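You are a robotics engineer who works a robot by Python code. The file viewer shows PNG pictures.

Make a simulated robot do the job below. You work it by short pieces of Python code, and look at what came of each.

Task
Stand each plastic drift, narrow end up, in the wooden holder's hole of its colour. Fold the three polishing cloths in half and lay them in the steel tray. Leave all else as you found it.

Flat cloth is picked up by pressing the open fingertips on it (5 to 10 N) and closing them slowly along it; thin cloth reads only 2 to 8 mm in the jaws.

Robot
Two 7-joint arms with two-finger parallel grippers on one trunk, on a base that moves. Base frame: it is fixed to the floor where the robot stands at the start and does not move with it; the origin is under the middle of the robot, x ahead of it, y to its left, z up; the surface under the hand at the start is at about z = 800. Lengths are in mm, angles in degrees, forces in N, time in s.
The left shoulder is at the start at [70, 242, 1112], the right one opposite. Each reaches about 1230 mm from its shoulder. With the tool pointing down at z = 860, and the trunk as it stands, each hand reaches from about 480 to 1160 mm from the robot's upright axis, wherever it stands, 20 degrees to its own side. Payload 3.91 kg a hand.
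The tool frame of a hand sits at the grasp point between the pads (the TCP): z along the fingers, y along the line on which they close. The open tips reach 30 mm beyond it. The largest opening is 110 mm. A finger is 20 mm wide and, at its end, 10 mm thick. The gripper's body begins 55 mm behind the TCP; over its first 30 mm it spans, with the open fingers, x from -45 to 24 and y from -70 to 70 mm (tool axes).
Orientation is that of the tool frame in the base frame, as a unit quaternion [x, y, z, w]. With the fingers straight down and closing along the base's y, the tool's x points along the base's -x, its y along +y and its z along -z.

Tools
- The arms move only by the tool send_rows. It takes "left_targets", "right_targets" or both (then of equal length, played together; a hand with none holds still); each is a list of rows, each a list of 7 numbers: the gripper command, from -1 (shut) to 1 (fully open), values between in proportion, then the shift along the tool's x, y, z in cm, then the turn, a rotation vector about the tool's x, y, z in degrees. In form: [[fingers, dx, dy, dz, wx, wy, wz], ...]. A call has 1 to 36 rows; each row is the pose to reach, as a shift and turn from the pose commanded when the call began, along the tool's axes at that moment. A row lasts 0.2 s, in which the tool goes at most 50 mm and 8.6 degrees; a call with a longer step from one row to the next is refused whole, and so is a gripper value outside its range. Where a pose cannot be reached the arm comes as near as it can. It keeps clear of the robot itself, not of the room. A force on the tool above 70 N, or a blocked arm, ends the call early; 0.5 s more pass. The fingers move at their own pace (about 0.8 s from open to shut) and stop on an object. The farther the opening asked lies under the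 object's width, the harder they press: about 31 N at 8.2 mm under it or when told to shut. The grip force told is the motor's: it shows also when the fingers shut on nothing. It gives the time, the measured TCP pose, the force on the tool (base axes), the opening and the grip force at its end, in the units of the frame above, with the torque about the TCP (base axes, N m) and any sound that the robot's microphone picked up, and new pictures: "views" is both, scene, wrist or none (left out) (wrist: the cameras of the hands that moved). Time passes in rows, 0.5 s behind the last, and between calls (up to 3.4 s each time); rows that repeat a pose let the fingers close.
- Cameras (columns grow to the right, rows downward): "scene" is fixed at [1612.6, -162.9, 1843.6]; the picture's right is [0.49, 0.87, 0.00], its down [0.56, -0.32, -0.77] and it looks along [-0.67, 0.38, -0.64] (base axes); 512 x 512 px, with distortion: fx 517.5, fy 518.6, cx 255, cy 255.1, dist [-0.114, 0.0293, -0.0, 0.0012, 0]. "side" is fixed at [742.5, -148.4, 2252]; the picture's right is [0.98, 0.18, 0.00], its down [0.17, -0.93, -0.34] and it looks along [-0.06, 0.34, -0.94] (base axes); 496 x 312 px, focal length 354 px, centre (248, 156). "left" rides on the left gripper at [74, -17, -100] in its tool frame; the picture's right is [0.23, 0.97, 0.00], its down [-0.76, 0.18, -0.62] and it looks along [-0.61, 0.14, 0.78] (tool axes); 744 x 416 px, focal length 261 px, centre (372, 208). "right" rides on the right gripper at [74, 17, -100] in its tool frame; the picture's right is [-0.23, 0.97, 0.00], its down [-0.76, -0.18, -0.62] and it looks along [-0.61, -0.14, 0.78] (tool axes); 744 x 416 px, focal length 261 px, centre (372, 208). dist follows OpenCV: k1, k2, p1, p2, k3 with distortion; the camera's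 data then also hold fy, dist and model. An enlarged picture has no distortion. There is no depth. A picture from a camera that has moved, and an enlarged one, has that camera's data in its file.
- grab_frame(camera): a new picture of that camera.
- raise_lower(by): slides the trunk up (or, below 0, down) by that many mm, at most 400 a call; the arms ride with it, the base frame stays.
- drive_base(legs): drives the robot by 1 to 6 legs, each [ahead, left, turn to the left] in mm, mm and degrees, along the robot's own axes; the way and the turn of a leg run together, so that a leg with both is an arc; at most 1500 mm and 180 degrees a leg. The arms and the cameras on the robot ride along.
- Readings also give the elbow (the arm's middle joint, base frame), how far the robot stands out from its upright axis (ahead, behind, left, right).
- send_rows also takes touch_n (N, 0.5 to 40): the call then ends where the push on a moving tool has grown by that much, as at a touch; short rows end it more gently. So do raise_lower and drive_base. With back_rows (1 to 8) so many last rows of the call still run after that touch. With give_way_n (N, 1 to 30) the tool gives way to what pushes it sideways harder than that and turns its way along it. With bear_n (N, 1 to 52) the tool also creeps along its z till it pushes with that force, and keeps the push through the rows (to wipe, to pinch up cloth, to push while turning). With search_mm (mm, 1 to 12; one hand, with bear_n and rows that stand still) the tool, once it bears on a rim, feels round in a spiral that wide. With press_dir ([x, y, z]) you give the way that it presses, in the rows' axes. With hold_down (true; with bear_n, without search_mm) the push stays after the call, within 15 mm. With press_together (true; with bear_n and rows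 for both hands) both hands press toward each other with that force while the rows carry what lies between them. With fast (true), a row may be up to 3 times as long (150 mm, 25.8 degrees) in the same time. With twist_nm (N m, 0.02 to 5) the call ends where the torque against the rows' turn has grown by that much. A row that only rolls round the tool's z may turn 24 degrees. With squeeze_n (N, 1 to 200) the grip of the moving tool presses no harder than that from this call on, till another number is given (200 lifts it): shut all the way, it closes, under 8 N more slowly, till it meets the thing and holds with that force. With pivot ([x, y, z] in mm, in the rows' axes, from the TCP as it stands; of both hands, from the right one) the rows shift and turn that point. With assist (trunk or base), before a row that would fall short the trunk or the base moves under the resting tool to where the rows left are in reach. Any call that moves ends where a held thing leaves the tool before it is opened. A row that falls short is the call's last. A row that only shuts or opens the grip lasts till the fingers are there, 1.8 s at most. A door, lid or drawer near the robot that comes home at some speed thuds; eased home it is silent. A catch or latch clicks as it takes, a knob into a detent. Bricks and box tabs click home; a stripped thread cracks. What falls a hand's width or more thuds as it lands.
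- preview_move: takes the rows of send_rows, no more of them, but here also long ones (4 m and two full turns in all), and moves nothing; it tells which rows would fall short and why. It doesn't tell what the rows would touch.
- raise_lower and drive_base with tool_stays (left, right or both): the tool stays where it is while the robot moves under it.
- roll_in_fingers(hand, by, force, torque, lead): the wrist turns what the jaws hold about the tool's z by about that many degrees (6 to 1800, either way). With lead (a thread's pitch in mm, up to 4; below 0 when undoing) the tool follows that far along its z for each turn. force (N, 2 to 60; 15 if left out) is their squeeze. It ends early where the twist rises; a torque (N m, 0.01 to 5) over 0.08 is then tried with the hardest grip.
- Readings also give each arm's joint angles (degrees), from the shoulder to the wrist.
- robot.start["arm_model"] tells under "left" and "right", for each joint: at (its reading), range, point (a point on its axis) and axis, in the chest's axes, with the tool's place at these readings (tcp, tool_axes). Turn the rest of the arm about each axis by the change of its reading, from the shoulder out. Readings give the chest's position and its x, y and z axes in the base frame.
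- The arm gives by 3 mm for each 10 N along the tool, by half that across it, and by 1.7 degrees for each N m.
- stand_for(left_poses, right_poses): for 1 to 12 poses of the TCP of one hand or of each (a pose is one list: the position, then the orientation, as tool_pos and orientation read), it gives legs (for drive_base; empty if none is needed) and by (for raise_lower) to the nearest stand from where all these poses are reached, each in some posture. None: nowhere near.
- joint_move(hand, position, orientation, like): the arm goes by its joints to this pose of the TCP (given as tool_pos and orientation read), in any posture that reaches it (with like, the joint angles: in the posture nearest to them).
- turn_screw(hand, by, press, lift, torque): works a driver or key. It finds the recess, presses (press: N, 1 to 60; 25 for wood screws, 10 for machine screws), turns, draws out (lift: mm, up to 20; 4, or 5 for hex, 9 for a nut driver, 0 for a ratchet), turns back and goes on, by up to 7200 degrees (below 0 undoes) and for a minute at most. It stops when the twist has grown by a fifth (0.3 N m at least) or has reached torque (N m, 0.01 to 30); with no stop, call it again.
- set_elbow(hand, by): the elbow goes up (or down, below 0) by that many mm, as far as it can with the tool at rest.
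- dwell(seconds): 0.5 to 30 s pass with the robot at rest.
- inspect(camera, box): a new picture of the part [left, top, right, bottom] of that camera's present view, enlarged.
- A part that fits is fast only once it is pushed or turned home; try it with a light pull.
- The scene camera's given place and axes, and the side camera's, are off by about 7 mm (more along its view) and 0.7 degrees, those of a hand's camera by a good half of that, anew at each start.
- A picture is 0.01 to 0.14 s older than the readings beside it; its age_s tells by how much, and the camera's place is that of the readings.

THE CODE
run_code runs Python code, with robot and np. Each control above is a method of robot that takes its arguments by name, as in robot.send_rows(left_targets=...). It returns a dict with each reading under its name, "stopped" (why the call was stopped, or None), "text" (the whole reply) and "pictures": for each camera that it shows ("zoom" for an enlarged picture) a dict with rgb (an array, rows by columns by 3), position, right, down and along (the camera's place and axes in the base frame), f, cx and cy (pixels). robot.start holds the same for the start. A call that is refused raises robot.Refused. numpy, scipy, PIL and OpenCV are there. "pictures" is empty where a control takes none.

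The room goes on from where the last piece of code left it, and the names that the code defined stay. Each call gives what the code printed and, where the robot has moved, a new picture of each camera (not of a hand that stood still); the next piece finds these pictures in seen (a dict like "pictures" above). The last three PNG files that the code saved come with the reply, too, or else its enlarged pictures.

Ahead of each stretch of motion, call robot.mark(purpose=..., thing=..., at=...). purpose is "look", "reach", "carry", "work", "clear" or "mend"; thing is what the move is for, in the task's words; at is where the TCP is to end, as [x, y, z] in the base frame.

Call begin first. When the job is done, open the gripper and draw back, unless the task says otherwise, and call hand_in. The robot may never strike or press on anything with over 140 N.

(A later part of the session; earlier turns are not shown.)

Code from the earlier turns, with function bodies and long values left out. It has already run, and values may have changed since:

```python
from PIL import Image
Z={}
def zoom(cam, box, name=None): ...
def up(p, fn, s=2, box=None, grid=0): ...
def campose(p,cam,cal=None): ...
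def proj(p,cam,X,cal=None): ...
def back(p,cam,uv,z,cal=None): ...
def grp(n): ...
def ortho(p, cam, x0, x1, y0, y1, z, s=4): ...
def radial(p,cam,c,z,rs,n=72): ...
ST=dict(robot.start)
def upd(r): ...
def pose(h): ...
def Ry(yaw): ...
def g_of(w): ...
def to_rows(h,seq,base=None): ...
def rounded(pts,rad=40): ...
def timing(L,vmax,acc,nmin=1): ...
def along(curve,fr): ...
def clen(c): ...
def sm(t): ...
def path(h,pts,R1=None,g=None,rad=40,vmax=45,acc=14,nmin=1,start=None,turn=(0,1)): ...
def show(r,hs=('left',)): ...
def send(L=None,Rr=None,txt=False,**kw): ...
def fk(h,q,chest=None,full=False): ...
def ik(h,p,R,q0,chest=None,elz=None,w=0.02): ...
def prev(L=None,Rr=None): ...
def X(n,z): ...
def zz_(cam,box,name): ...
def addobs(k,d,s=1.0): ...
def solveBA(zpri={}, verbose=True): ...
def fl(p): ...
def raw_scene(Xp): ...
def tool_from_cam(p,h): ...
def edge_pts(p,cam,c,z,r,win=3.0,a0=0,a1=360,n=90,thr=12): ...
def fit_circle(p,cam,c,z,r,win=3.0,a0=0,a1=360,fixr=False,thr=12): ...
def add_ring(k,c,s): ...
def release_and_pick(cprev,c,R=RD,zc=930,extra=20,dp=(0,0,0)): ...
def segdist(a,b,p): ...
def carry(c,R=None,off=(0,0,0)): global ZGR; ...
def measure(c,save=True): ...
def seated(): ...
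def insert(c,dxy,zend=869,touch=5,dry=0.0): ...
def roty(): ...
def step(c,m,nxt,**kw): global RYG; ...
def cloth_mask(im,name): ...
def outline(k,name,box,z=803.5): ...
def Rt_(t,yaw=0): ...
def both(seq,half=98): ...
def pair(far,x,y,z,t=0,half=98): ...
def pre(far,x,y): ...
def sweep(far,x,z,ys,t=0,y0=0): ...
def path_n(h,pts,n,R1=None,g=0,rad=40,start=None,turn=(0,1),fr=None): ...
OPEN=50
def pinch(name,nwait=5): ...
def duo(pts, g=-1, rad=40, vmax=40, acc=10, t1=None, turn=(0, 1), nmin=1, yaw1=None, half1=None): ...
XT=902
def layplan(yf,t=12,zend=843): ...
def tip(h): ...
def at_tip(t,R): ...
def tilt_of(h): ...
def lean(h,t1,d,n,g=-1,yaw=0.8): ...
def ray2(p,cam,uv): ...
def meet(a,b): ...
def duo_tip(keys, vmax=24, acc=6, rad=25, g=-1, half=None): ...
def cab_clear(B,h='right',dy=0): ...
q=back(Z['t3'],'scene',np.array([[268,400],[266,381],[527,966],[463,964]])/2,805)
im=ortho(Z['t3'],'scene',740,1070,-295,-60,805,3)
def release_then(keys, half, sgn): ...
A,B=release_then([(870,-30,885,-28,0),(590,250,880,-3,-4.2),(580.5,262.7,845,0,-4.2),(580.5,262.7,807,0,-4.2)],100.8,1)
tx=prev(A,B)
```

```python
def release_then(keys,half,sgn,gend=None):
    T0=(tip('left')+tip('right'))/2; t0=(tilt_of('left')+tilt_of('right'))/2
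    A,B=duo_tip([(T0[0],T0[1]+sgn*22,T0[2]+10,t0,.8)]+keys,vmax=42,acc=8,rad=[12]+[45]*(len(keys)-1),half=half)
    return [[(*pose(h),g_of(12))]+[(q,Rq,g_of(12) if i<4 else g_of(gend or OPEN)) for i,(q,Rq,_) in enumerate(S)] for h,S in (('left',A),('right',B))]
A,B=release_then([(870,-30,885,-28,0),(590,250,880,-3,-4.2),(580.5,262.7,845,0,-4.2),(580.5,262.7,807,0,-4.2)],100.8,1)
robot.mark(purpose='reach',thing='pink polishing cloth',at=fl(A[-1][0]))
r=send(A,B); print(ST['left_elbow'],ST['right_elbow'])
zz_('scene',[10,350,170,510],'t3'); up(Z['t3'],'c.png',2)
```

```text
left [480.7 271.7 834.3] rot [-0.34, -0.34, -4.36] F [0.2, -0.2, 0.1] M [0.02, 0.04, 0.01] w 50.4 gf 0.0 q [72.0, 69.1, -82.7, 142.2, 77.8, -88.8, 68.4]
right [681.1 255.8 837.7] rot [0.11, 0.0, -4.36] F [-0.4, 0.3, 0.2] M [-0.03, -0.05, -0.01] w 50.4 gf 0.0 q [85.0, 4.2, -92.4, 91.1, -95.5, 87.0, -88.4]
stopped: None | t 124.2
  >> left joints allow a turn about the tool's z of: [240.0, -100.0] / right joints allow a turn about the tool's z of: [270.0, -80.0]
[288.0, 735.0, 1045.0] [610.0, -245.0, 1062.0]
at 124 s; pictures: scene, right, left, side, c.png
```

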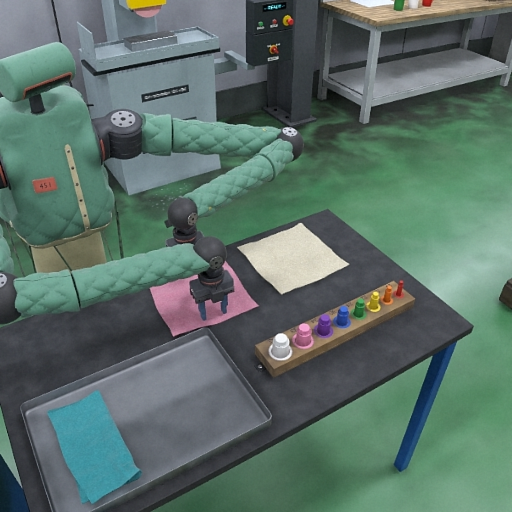

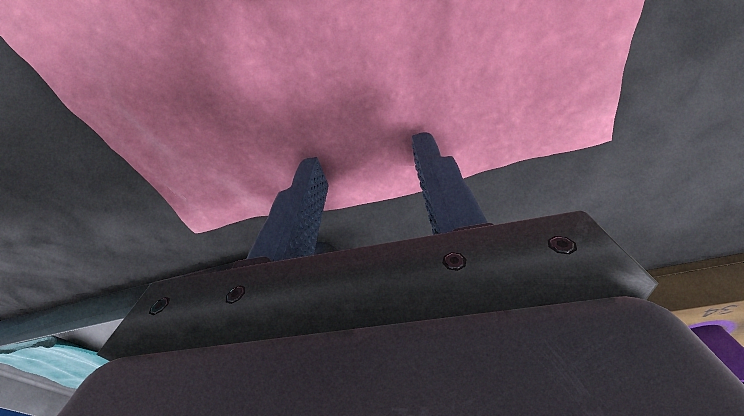

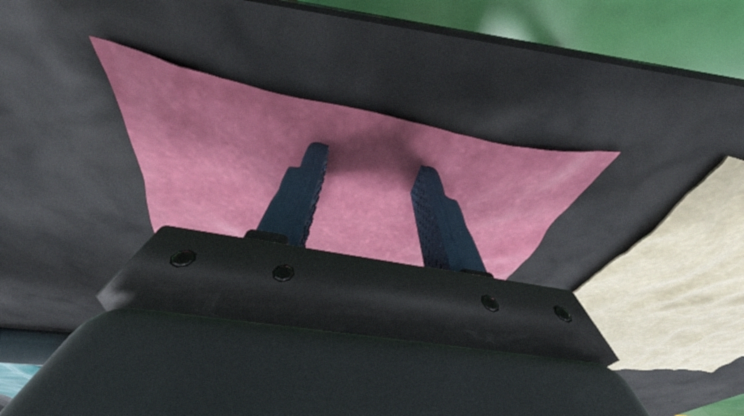

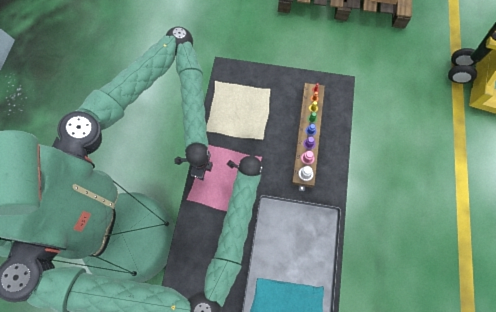

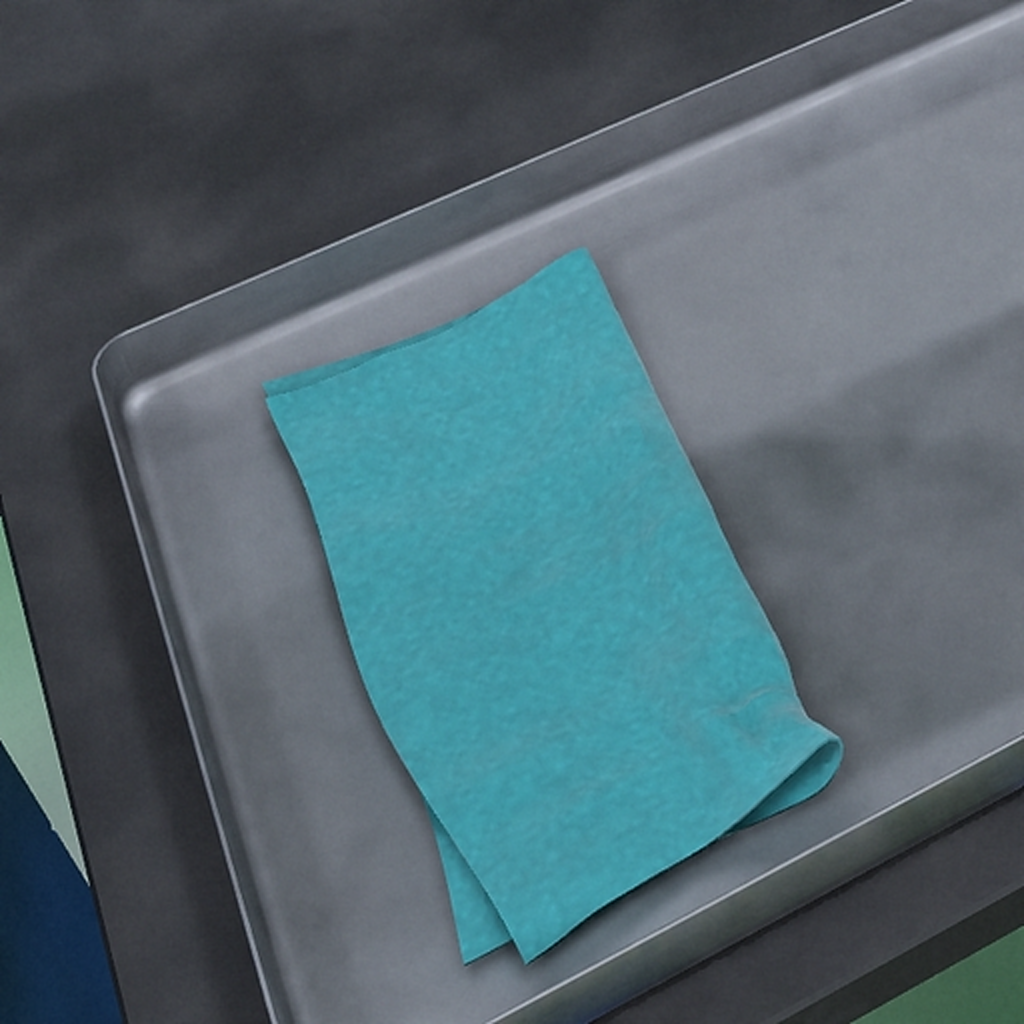

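```python
n0=back(seen['left'],'left',np.array([[90,37],[620,153]]),803); f0=back(seen['right'],'right',np.array([[195,233],[611,140]]),803)
print('near',n0,n0.mean(0),'far',f0,f0.mean(0))
q=back(Z['t3'],'scene',np.array([[586,249],[700,490],[842,745]])/2,807); print('teal fold',q)
def pinch(name,nwait=5):
    pl,Rl=pose('left'); robot.mark(purpose='work',thing=name+' polishing cloth',at=fl([pl[0],pl[1],831.5]))
    gs=[g_of(OPEN)]*nwait+[g_of(w) for w in (44,38,32,26,20,14)]+[-1]
    rows=[[g,0,0,0,0,0,0] for g in gs]
    r=upd(robot.send_rows(left_targets=rows,right_targets=rows,bear_n=8)); show(r,('left','right'))
    zz_('left',[270,90,490,260],'t1'); zz_('right',[260,90,480,260],'t2'); up(Z['t1'],'a.png',1.5); up(Z['t2'],'b.png',1.5)
    return r
r=pinch('pink')
```

```text
near [[436.4 142.8 803. ]
 [449.2 402.7 803. ]] [442.8 272.8 803. ] far [[699.  121.3 803. ]
 [712.  386.2 803. ]] [705.5 253.7 803. ]
teal fold [[ 770.5 -107.1  807. ]
 [ 899.6 -102.4  807. ]
 [1022.2  -91.6  807. ]]
left [481.6 271.1 831.3] rot [-0.11, 0.0, -4.36] F [-1.6, 0.2, 3.0] M [0.06, 0.06, 0.03] w 31.5 gf 0.6 q [71.7, 68.8, -82.8, 141.9, 77.7, -89.1, 68.4]
right [681.6 255.6 831.8] rot [0.23, -0.11, -4.47] F [1.0, -0.2, 2.0] M [-0.09, -0.09, 0.01] w 31.1 gf 0.0 q [84.7, 4.2, -92.7, 91.0, -95.9, 86.5, -88.5]
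stopped: stopped in row 8 (left hand): the held thing left the tool; the commanded pose is now the measured one | t 126.6
at 127 s; pictures: scene, right, left, side, a.png, b.png
```

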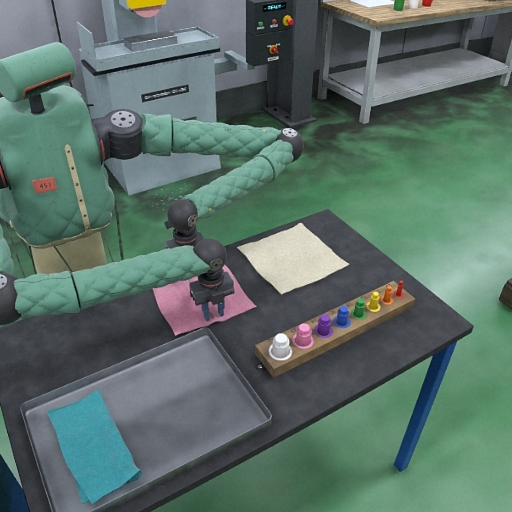

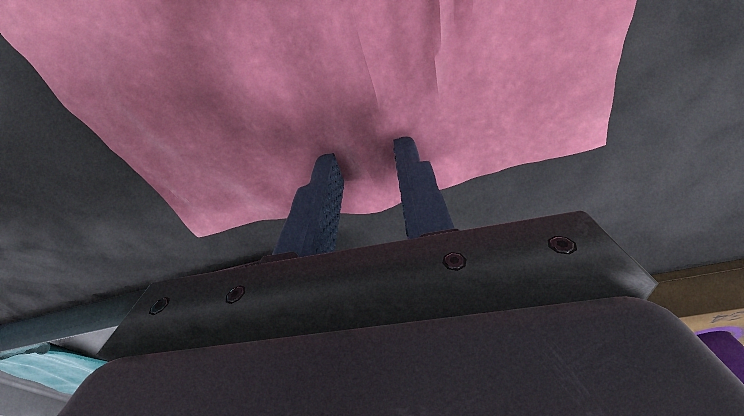

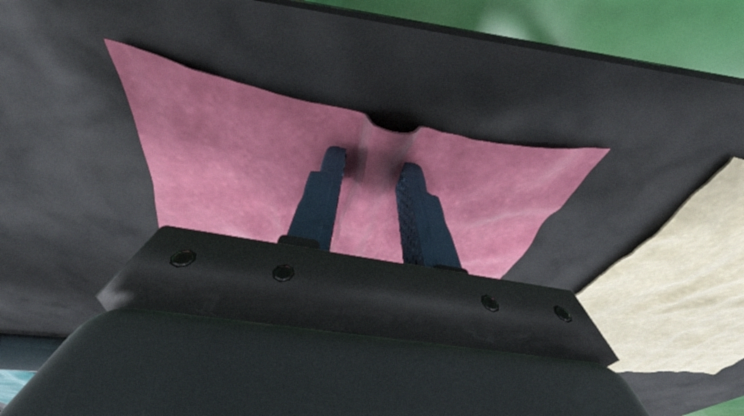

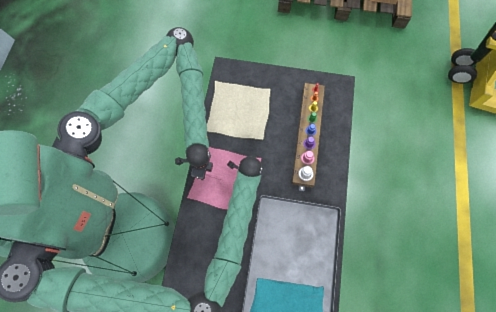

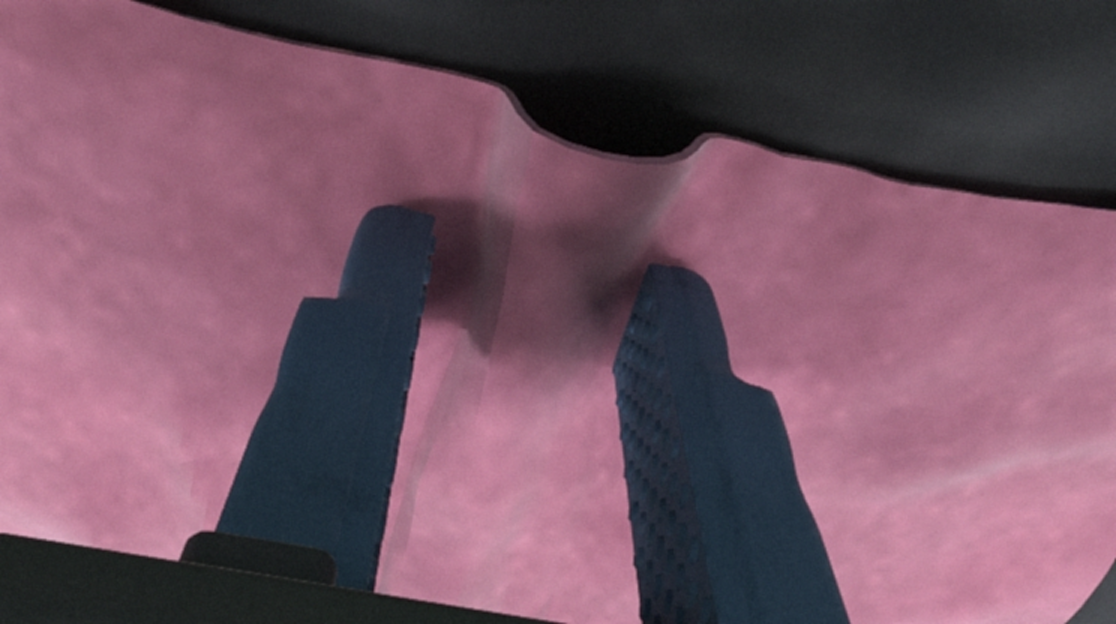

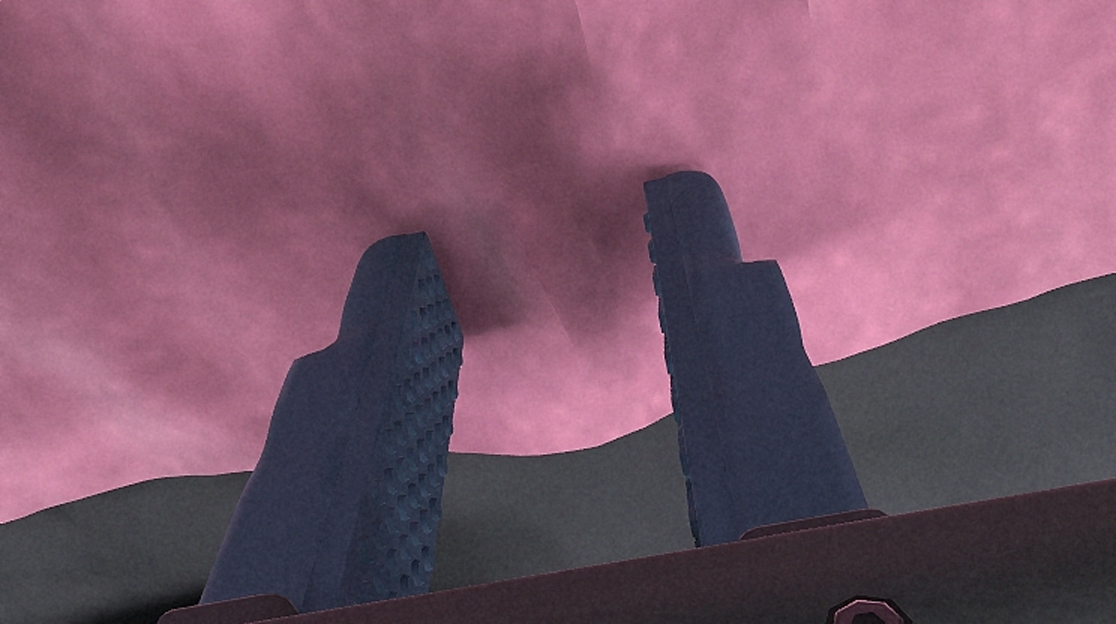

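```python
pl,_=pose('left'); robot.mark(purpose='work',thing='pink polishing cloth',at=fl(pl))
rows=[[g_of(31),0,0,0,0,0,0]]*2+[[-1,0,0,0,0,0,0]]
r=upd(robot.send_rows(left_targets=rows,right_targets=rows,bear_n=8,squeeze_n=31)); show(r,('left','right'))
zz_('left',[270,90,490,260],'t1'); zz_('right',[260,90,480,260],'t2'); up(Z['t1'],'a.png',1.5); up(Z['t2'],'b.png',1.5)
zz_('scene',[165,260,265,360],'t3'); up(Z['t3'],'c.png',2)
```

```text
left [481.2 270.3 831.9] rot [-0.23, -0.34, -4.36] F [2.0, -1.4, 6.9] M [-0.11, -0.03, 0.0] w 7.7 gf 29.8 q [71.5, 68.8, -82.6, 141.9, 77.4, -88.9, 68.4]
right [681.  255.2 831.6] rot [0.46, 0.0, -4.36] F [-1.7, -0.7, 9.3] M [-0.11, -0.03, -0.04] w 3.5 gf 7.6 q [84.6, 4.2, -92.7, 90.9, -95.9, 86.4, -88.6]
stopped: None | t 132.6
at 133 s; pictures: scene, right, left, side, a.png, b.png, c.png
```

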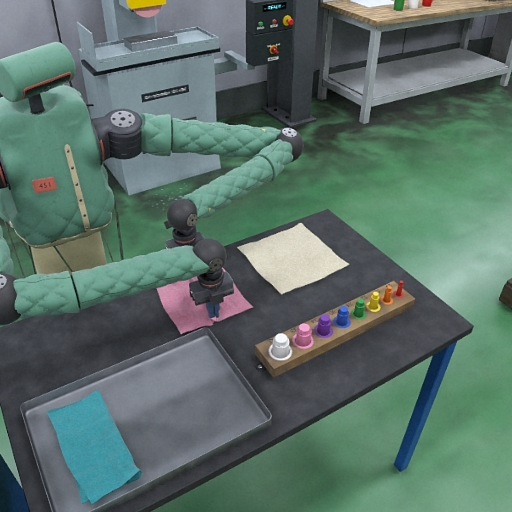

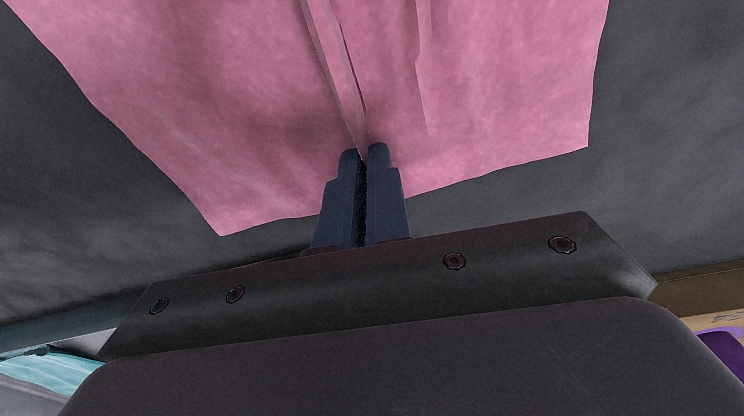

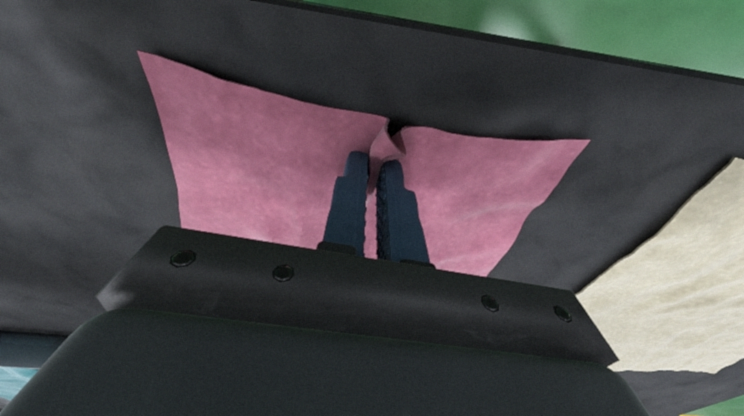

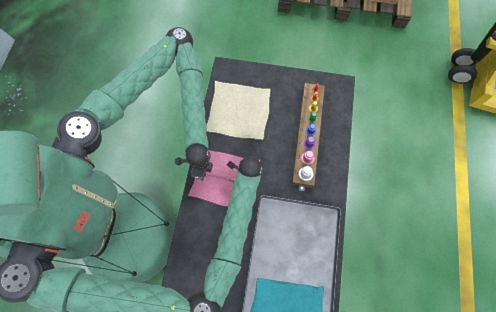

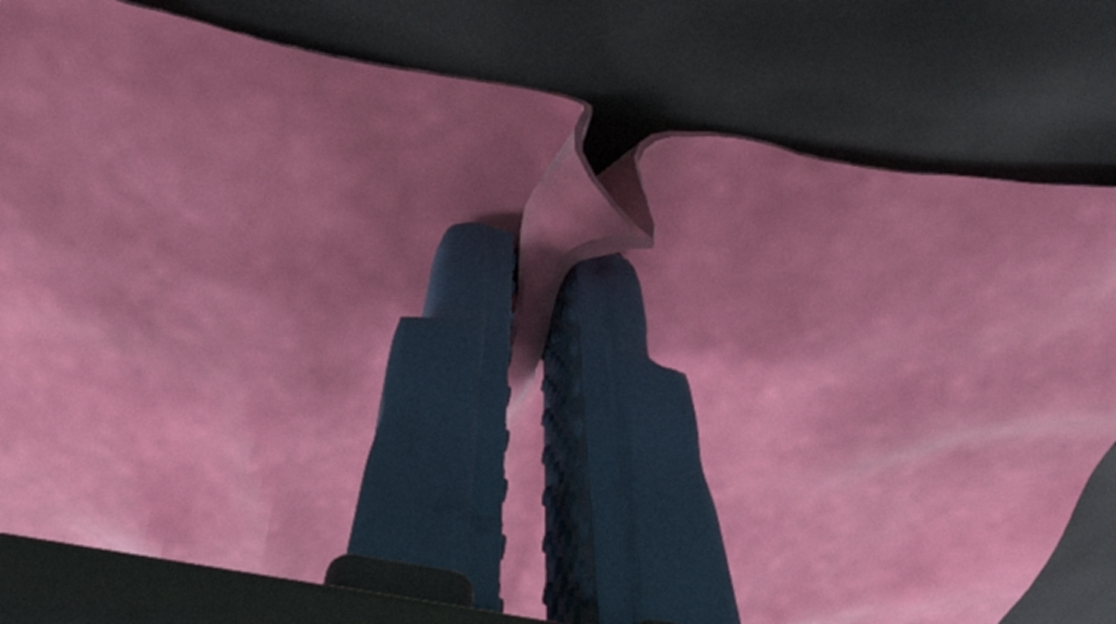

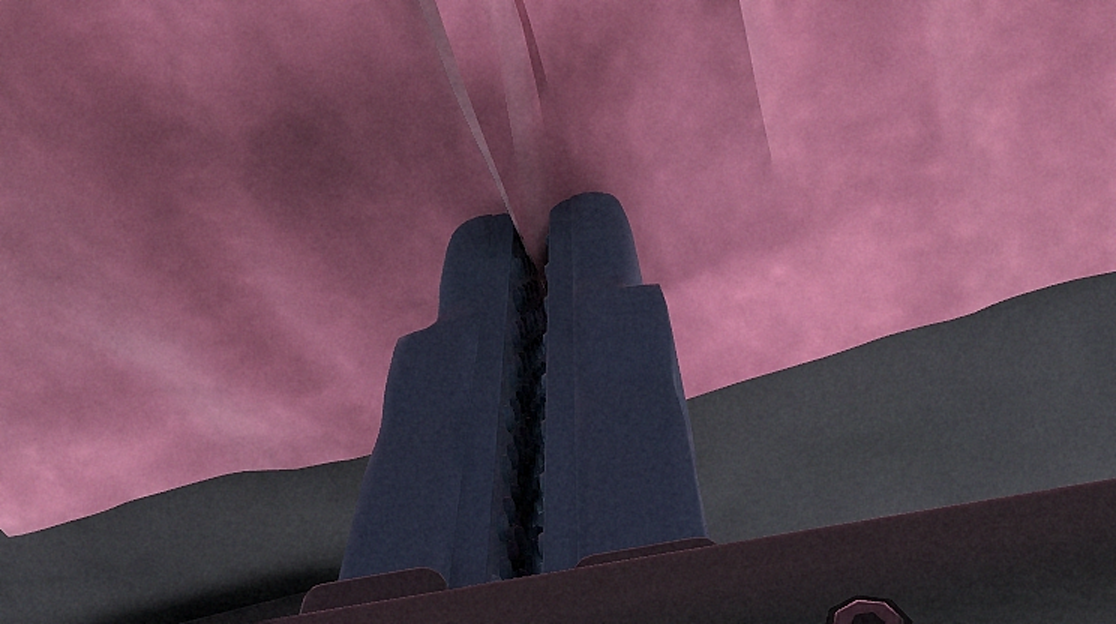

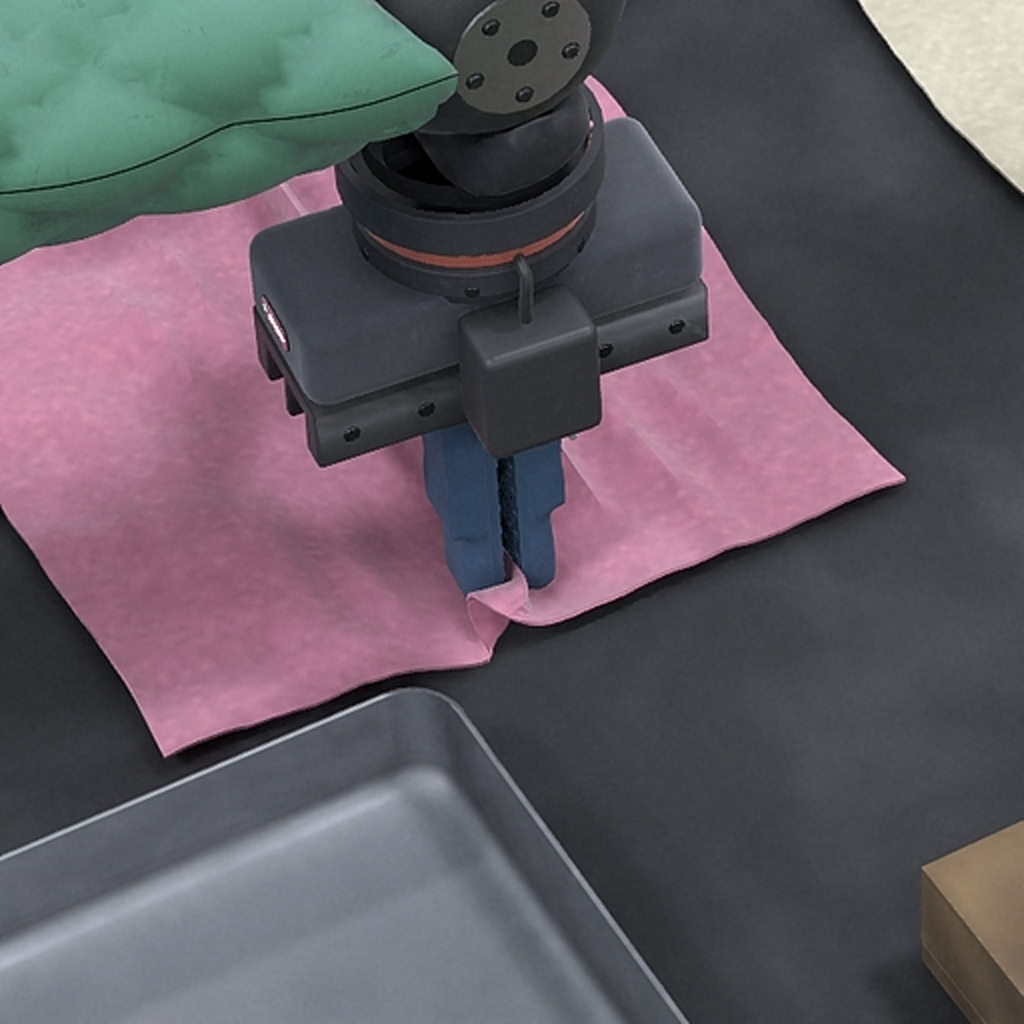

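```python
def layarc(yend,sgn,tilt=43,x=None):
    x=x or XT
    return [(x,yend-sgn*124,928,-sgn*9,.8),(x,yend-sgn*82,915,-sgn*16,.8),(x,yend-sgn*47,893,-sgn*26,.8),(x,yend-sgn*17,852,-sgn*(tilt-4),.8),(x,yend,816,-sgn*tilt,.8)]
T0=(tip('left')+tip('right'))/2
A,B=duo_tip([(T0[0],T0[1],972,0,-4.3),(880,-92,972,-4,.8),(XT,-114,952,-6,.8)],vmax=32,acc=6,rad=[40,25])
print(len(A),prev(A,B)[:200],cab_clear(B))
for tl in (43,38):
    K=layarc(27,1,tl); A2=list(A[-1:]);B2=list(B[-1:])
    for x,y,z,t,yw in K:
        R=Rt_(t,yw); A2.append((at_tip([x-100,y-1.4,z],R),R,-1)); B2.append((at_tip([x+100,y+1.4,z],R),R,-1))
    print(tl,prev(A[::3]+A2,B[::3]+B2)[:250],cab_clear(A[::3]+A2,'left')[1])
```

```text
26 every row is in reach ((133, array([1000., -107.,  984.]), array([ 594., -380., 1144.])), array([ 594.3, -379.3, 1142.9]))
43 every row is in reach [473.7 551.1 919.9]
38 every row is in reach [484.5 545.8 935. ]
at 133 s; pictures: scene, side
```

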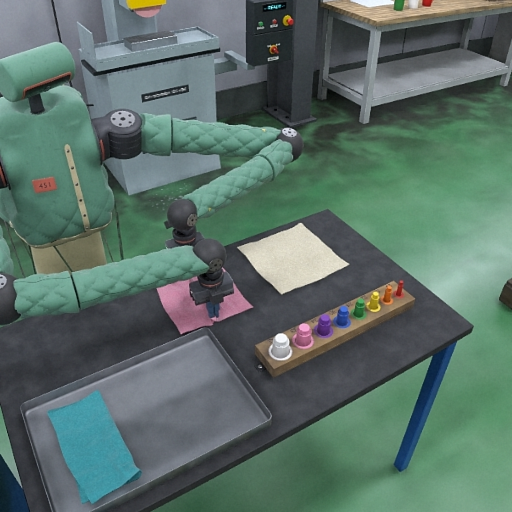

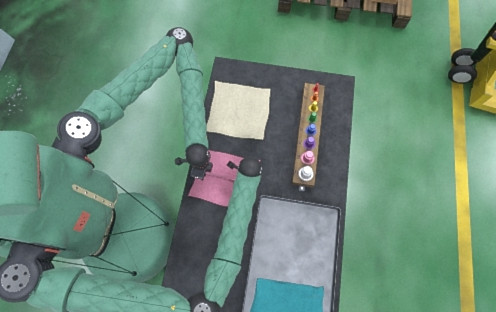

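```python
robot.mark(purpose='carry',thing='pink polishing cloth',at=fl(A[-1][0]))
r=send(A,B); print(ST['left_elbow'],ST['right_elbow'],tip('left'),tip('right'))
zz_('scene',[40,330,200,490],'t3'); up(Z['t3'],'c.png',2)
```

```text
left [ 803.4 -111.7  976.5] rot [-5.39, 0.11, 0.8] F [0.6, 0.1, 0.1] M [-0.02, 0.02, -0.01] w 2.4 gf 12.8 q [86.7, 16.5, -78.5, 88.7, 87.7, -95.1, 72.5]
right [1001.9 -108.9  980.1] rot [-6.07, -0.11, 0.69] F [-0.6, 0.2, 0.1] M [0.0, -0.01, 0.0] w 2.4 gf 4.2 q [94.0, 19.8, -89.1, 61.4, -93.0, 97.2, -139.5]
stopped: None | t 138.9
  >> left joints allow a turn about the tool's z of: [240.0, -100.0] / right joints allow a turn about the tool's z of: [310.0, -30.0]
[599.0, 361.0, 1087.0] [590.0, -391.0, 1148.0] [ 803.4 -114.5  946.6] [1002.  -112.1  950.3]
at 139 s; pictures: scene, right, left, side, c.png
```

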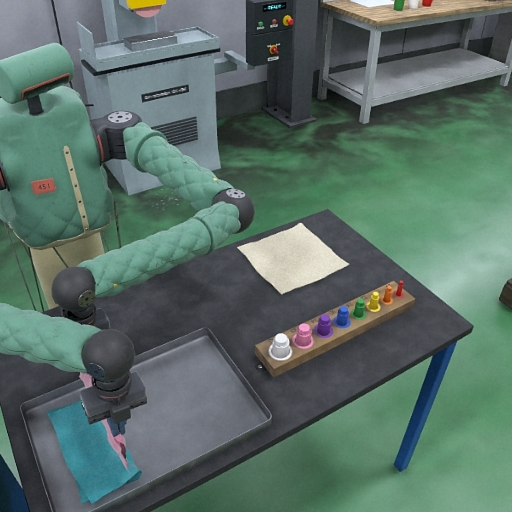

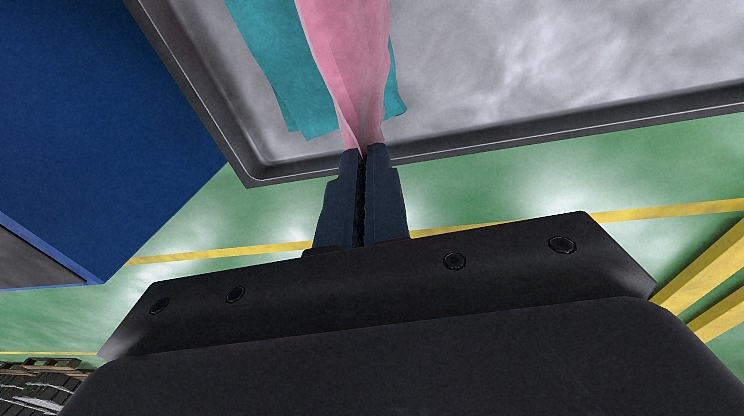

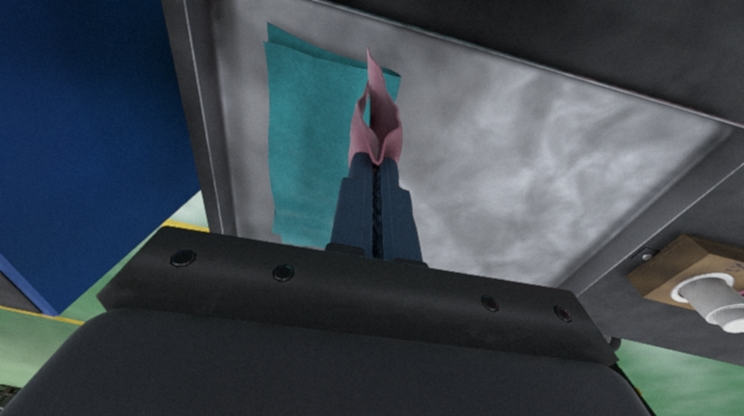

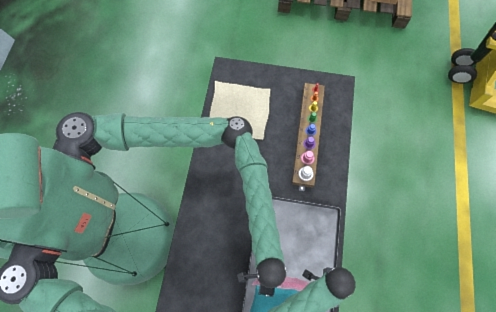

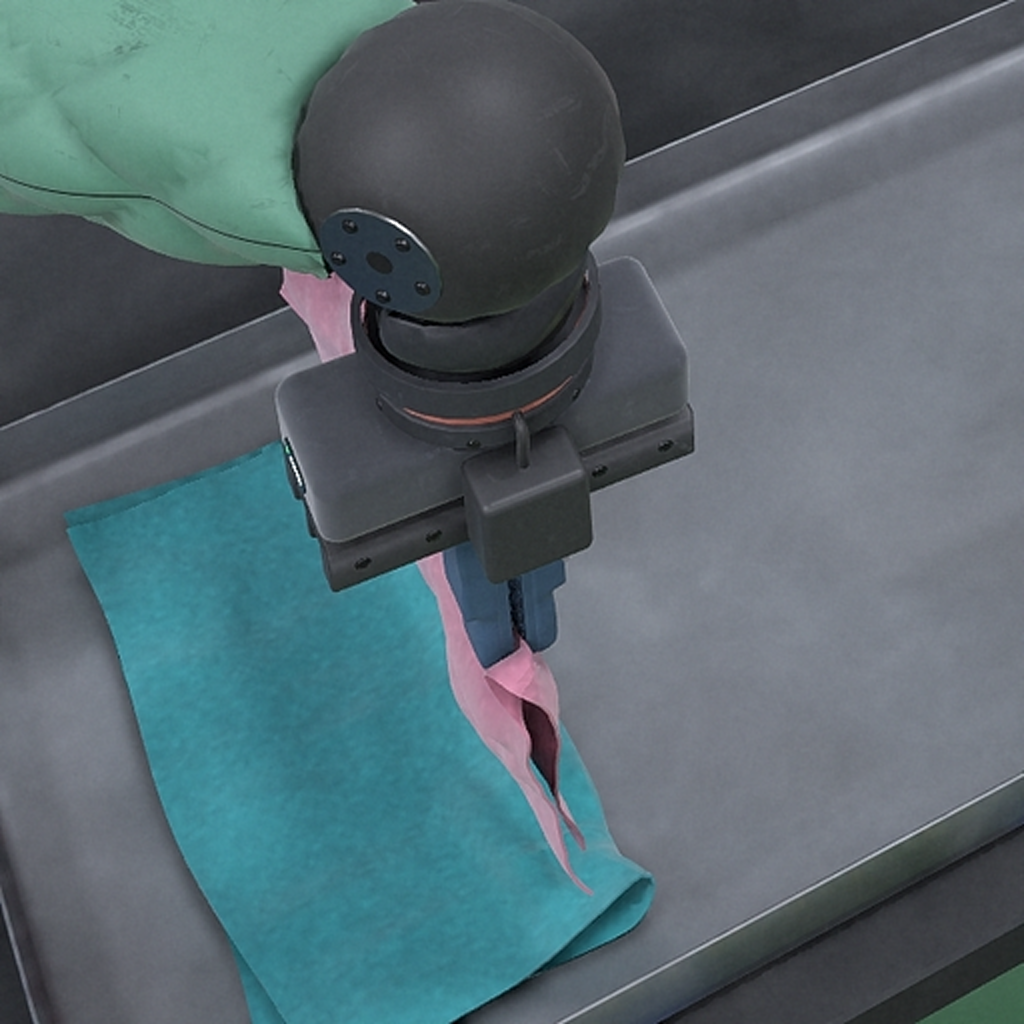

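```python
zz_('left',[300,30,450,180],'t1'); zz_('right',[270,0,450,170],'t2'); zz_('side',[240,250,350,312],'t4')
up(Z['t1'],'a.png',2); up(Z['t2'],'b.png',1.5); up(Z['t4'],'c.png',2)
def on_plane(p,cam,uv,ax,val):
    t,d=ray2(p,cam,uv); return t+d*(val-t[ax])/d[ax]
for uv in ((592,893),(584,848),(487,676)): print([on_plane(Z['t3'],'scene',np.array(uv)/2,0,x) for x in (1020,1030,1040)])
```

```text
[array([1020. , -112.1,  815.7]), array([1030., -113.,  833.]), array([1040. , -113.8,  850.3])]
[array([1020. , -110.5,  844.2]), array([1030. , -111.4,  861. ]), array([1040. , -112.2,  877.8])]
[array([1020. , -123.6,  960.8]), array([1030. , -124.2,  975.7]), array([1040. , -124.9,  990.6])]
at 140 s; pictures: a.png, b.png, c.png
```

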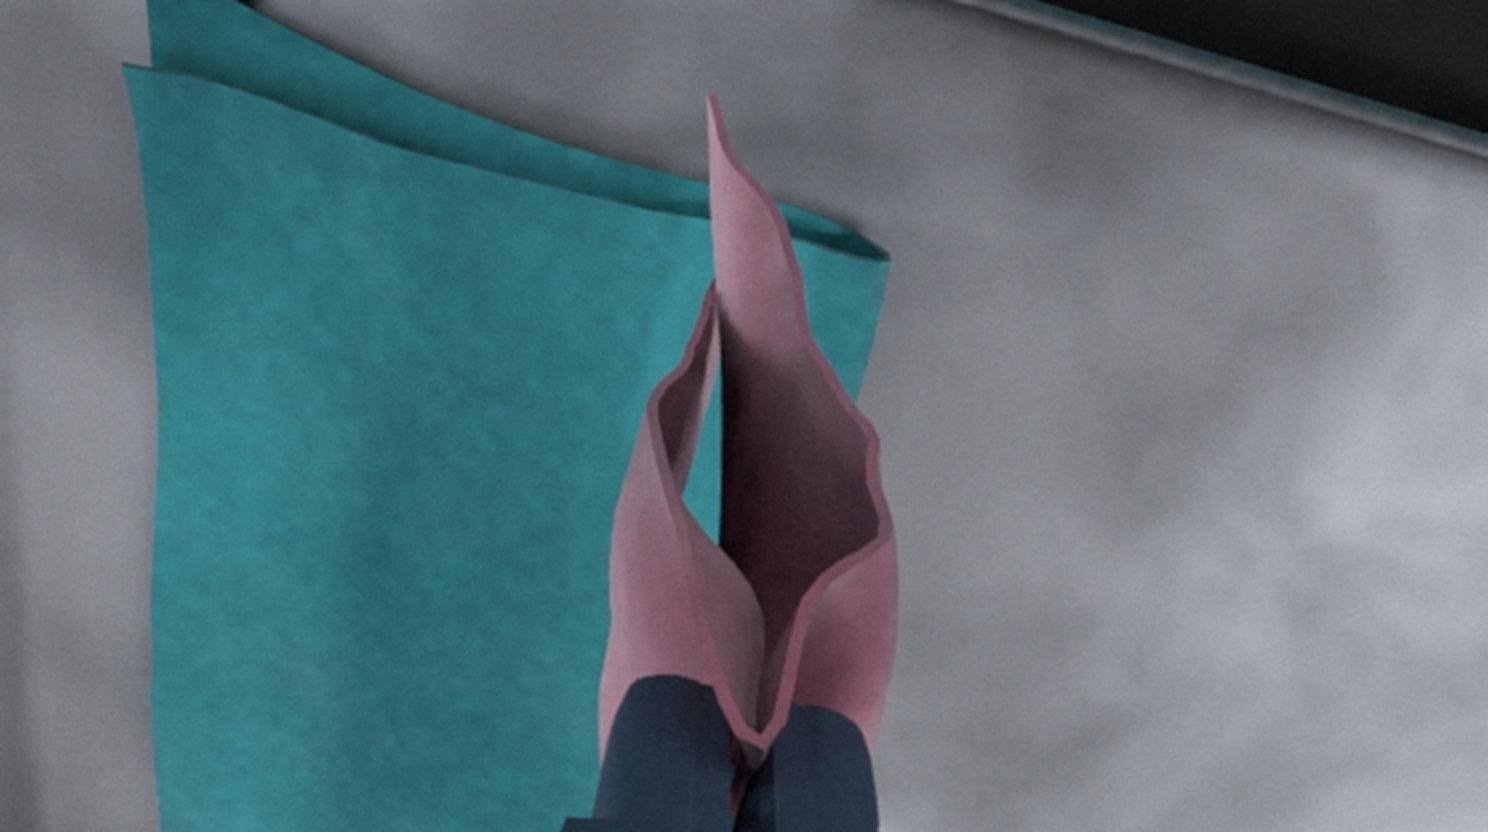

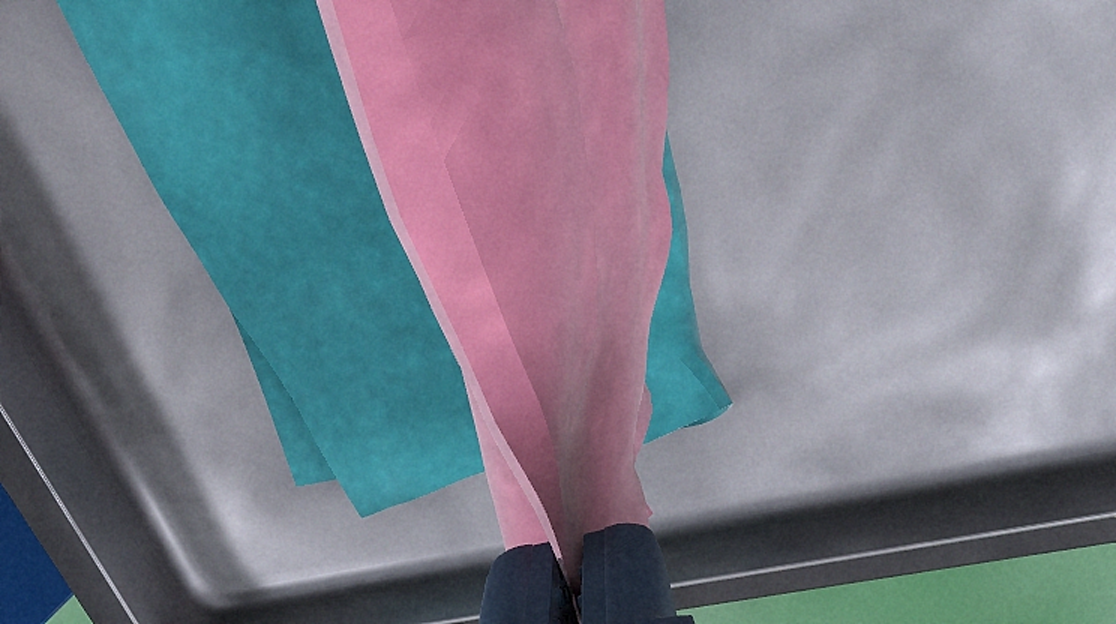

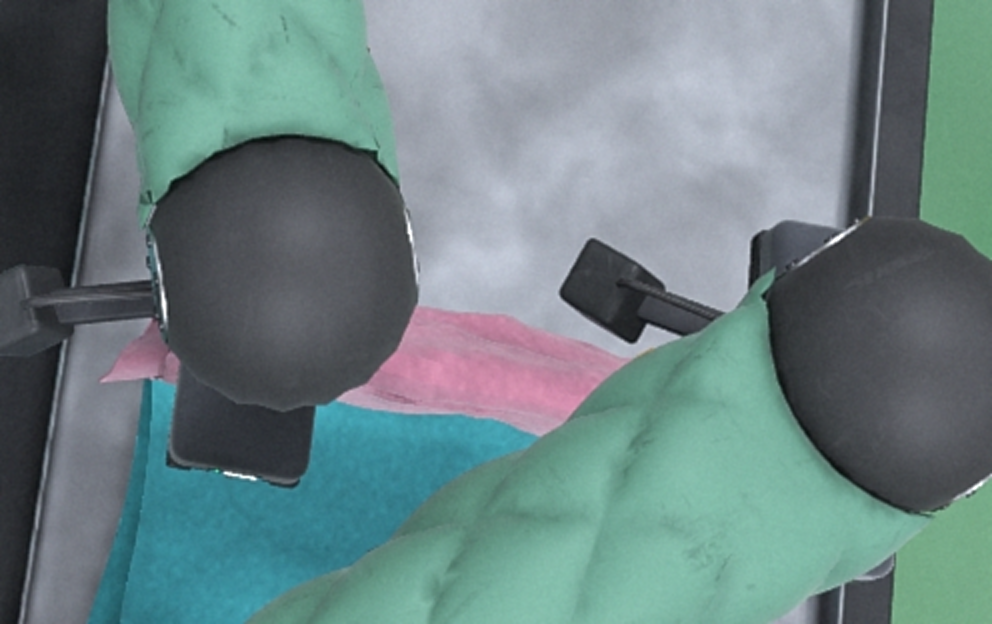

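```python
K=layarc(28,1,42,x=904); K[0]=(904,-90,932,-10,.8)
A,B=duo_tip(K,vmax=18,acc=5,rad=[12,20,20,20])
tx=prev(A,B); print(len(A),tx[:200],cab_clear(B),cab_clear(A,'left')[1])
if 'every row' in tx:
    robot.mark(purpose='carry',thing='pink polishing cloth',at=fl(A[-1][0]))
    r=send(A,B); print(ST['left_elbow'],ST['right_elbow'],tip('left'),tip('right'))
    zz_('scene',[60,335,220,495],'t3'); up(Z['t3'],'c.png',2)
```

```text
15 every row is in reach ((128, array([1002., -106.,  978.]), array([ 600., -383., 1139.])), array([ 597.8, -106.3, 1068. ])) [476.6 548.9 919.1]
left [804.2  46.  836.6] rot [-42.45, -0.23, 0.94] F [0.1, 1.0, 0.2] M [-0.09, 0.0, 0.02] w 2.4 gf 13.4 q [62.8, 38.4, -65.8, 98.7, 94.7, -64.5, 51.1]
right [1002.7   51.1  838.7] rot [-42.2, -0.47, 0.82] F [-0.6, 0.7, -0.1] M [-0.09, -0.01, 0.0] w 2.4 gf 4.7 q [88.3, -8.9, -108.5, 34.1, -107.9, 105.8, -140.0]
stopped: None | t 143.7
  >> left joints allow a turn about the tool's z of: [220.0, -70.0] / right joints allow a turn about the tool's z of: [310.0, -30.0]
[473.0, 552.0, 921.0] [598.0, -125.0, 1083.0] [804.5  25.8 814.5] [1003.1   31.   816.5]
at 144 s; pictures: scene, right, left, side, c.png
```

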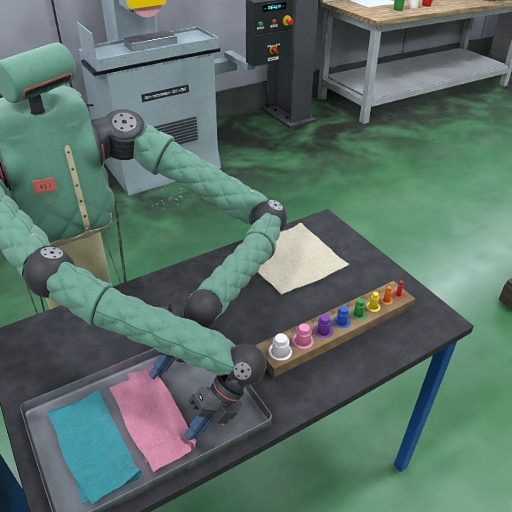

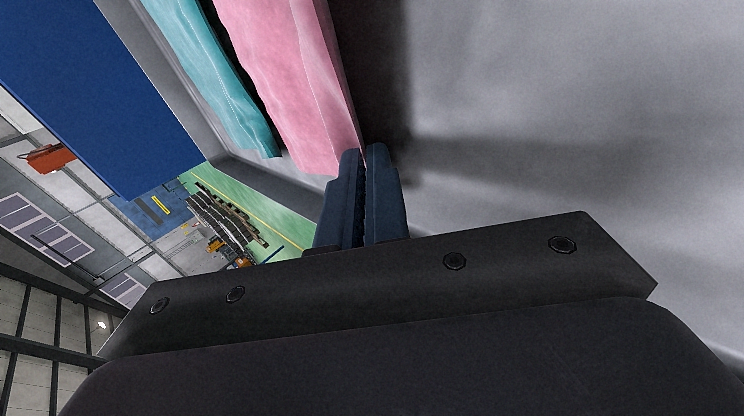

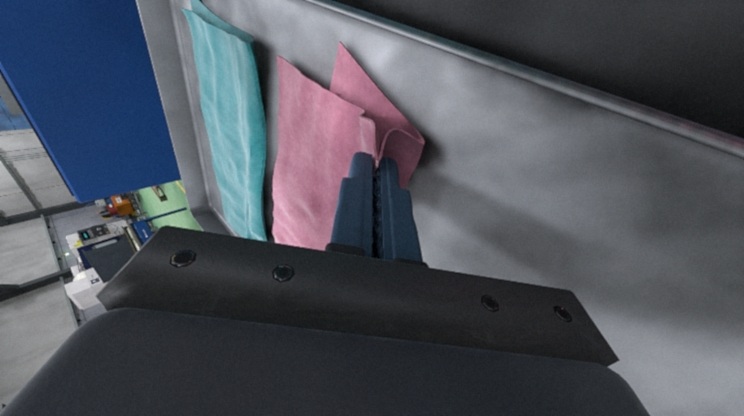

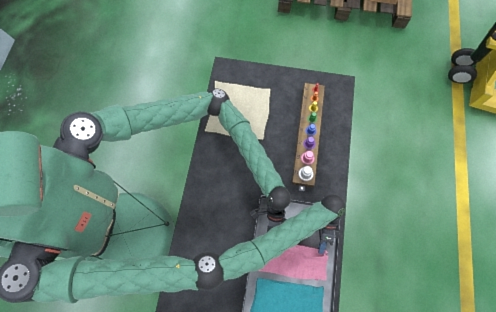

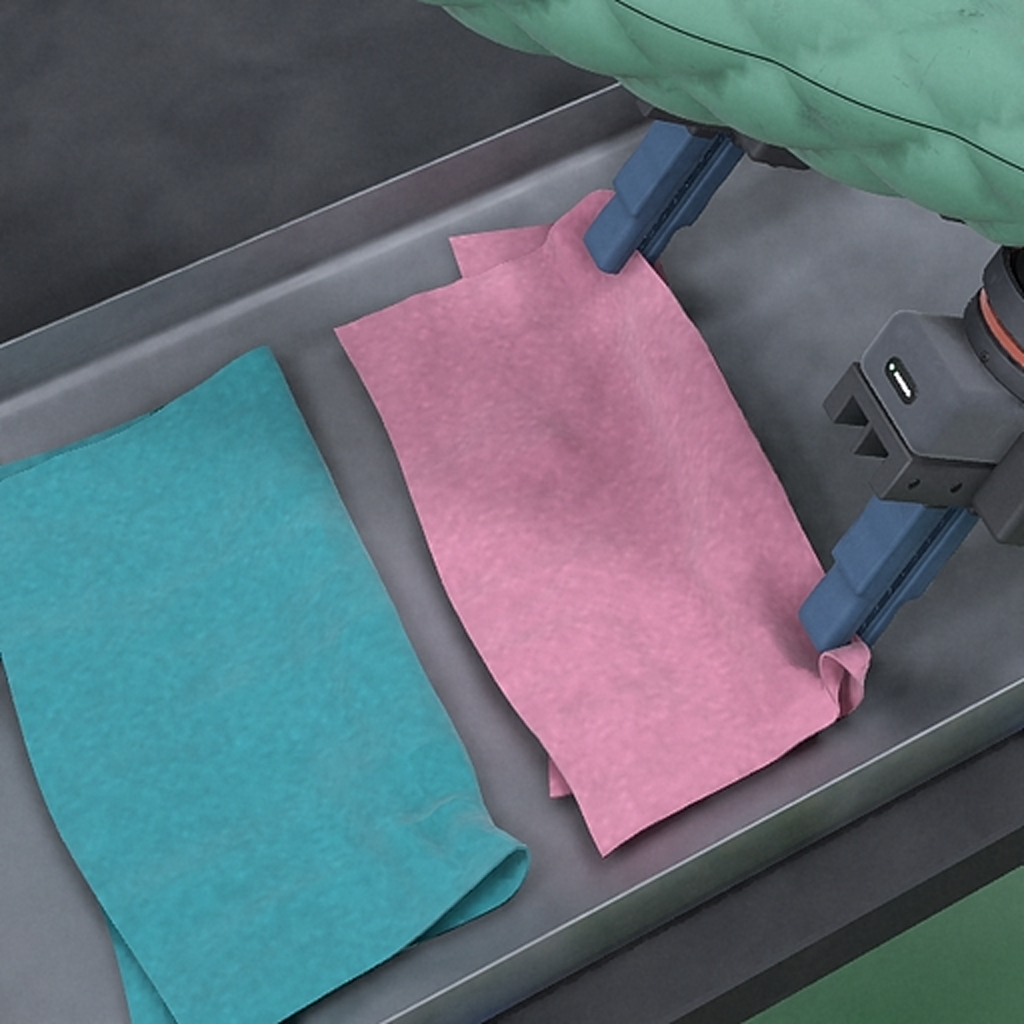

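```python
q=back(Z['t3'],'scene',np.array([[334,328],[449,237],[604,855],[550,796]])/2,805); print(q,np.linalg.norm(q[0]-q[1]),np.linalg.norm(q[2]-q[3]))
zz_('left',[240,20,480,230],'t1'); up(Z['t1'],'a.png',2)
zz_('side',[245,225,345,300],'t4'); up(Z['t4'],'b.png',2)
print(back(seen['left'],'left',np.array([[278,56],[340,42],[425,142]]),804))
im=ortho(Z['t3'],'scene',735,1070,-130,90,805,3); Image.fromarray(im).save('c.png')
```

```text
[[ 773.3  -81.3  805. ]
 [ 753.2  -26.3  805. ]
 [1034.4  -69.3  805. ]
 [1004.5  -77.7  805. ]] 58.5958521618761 31.024372212312457
[[778.1 -86.8 804. ]
 [753.2 -25.8 804. ]
 [778.7  45.8 804. ]]
at 144 s; pictures: a.png, b.png, c.png
```

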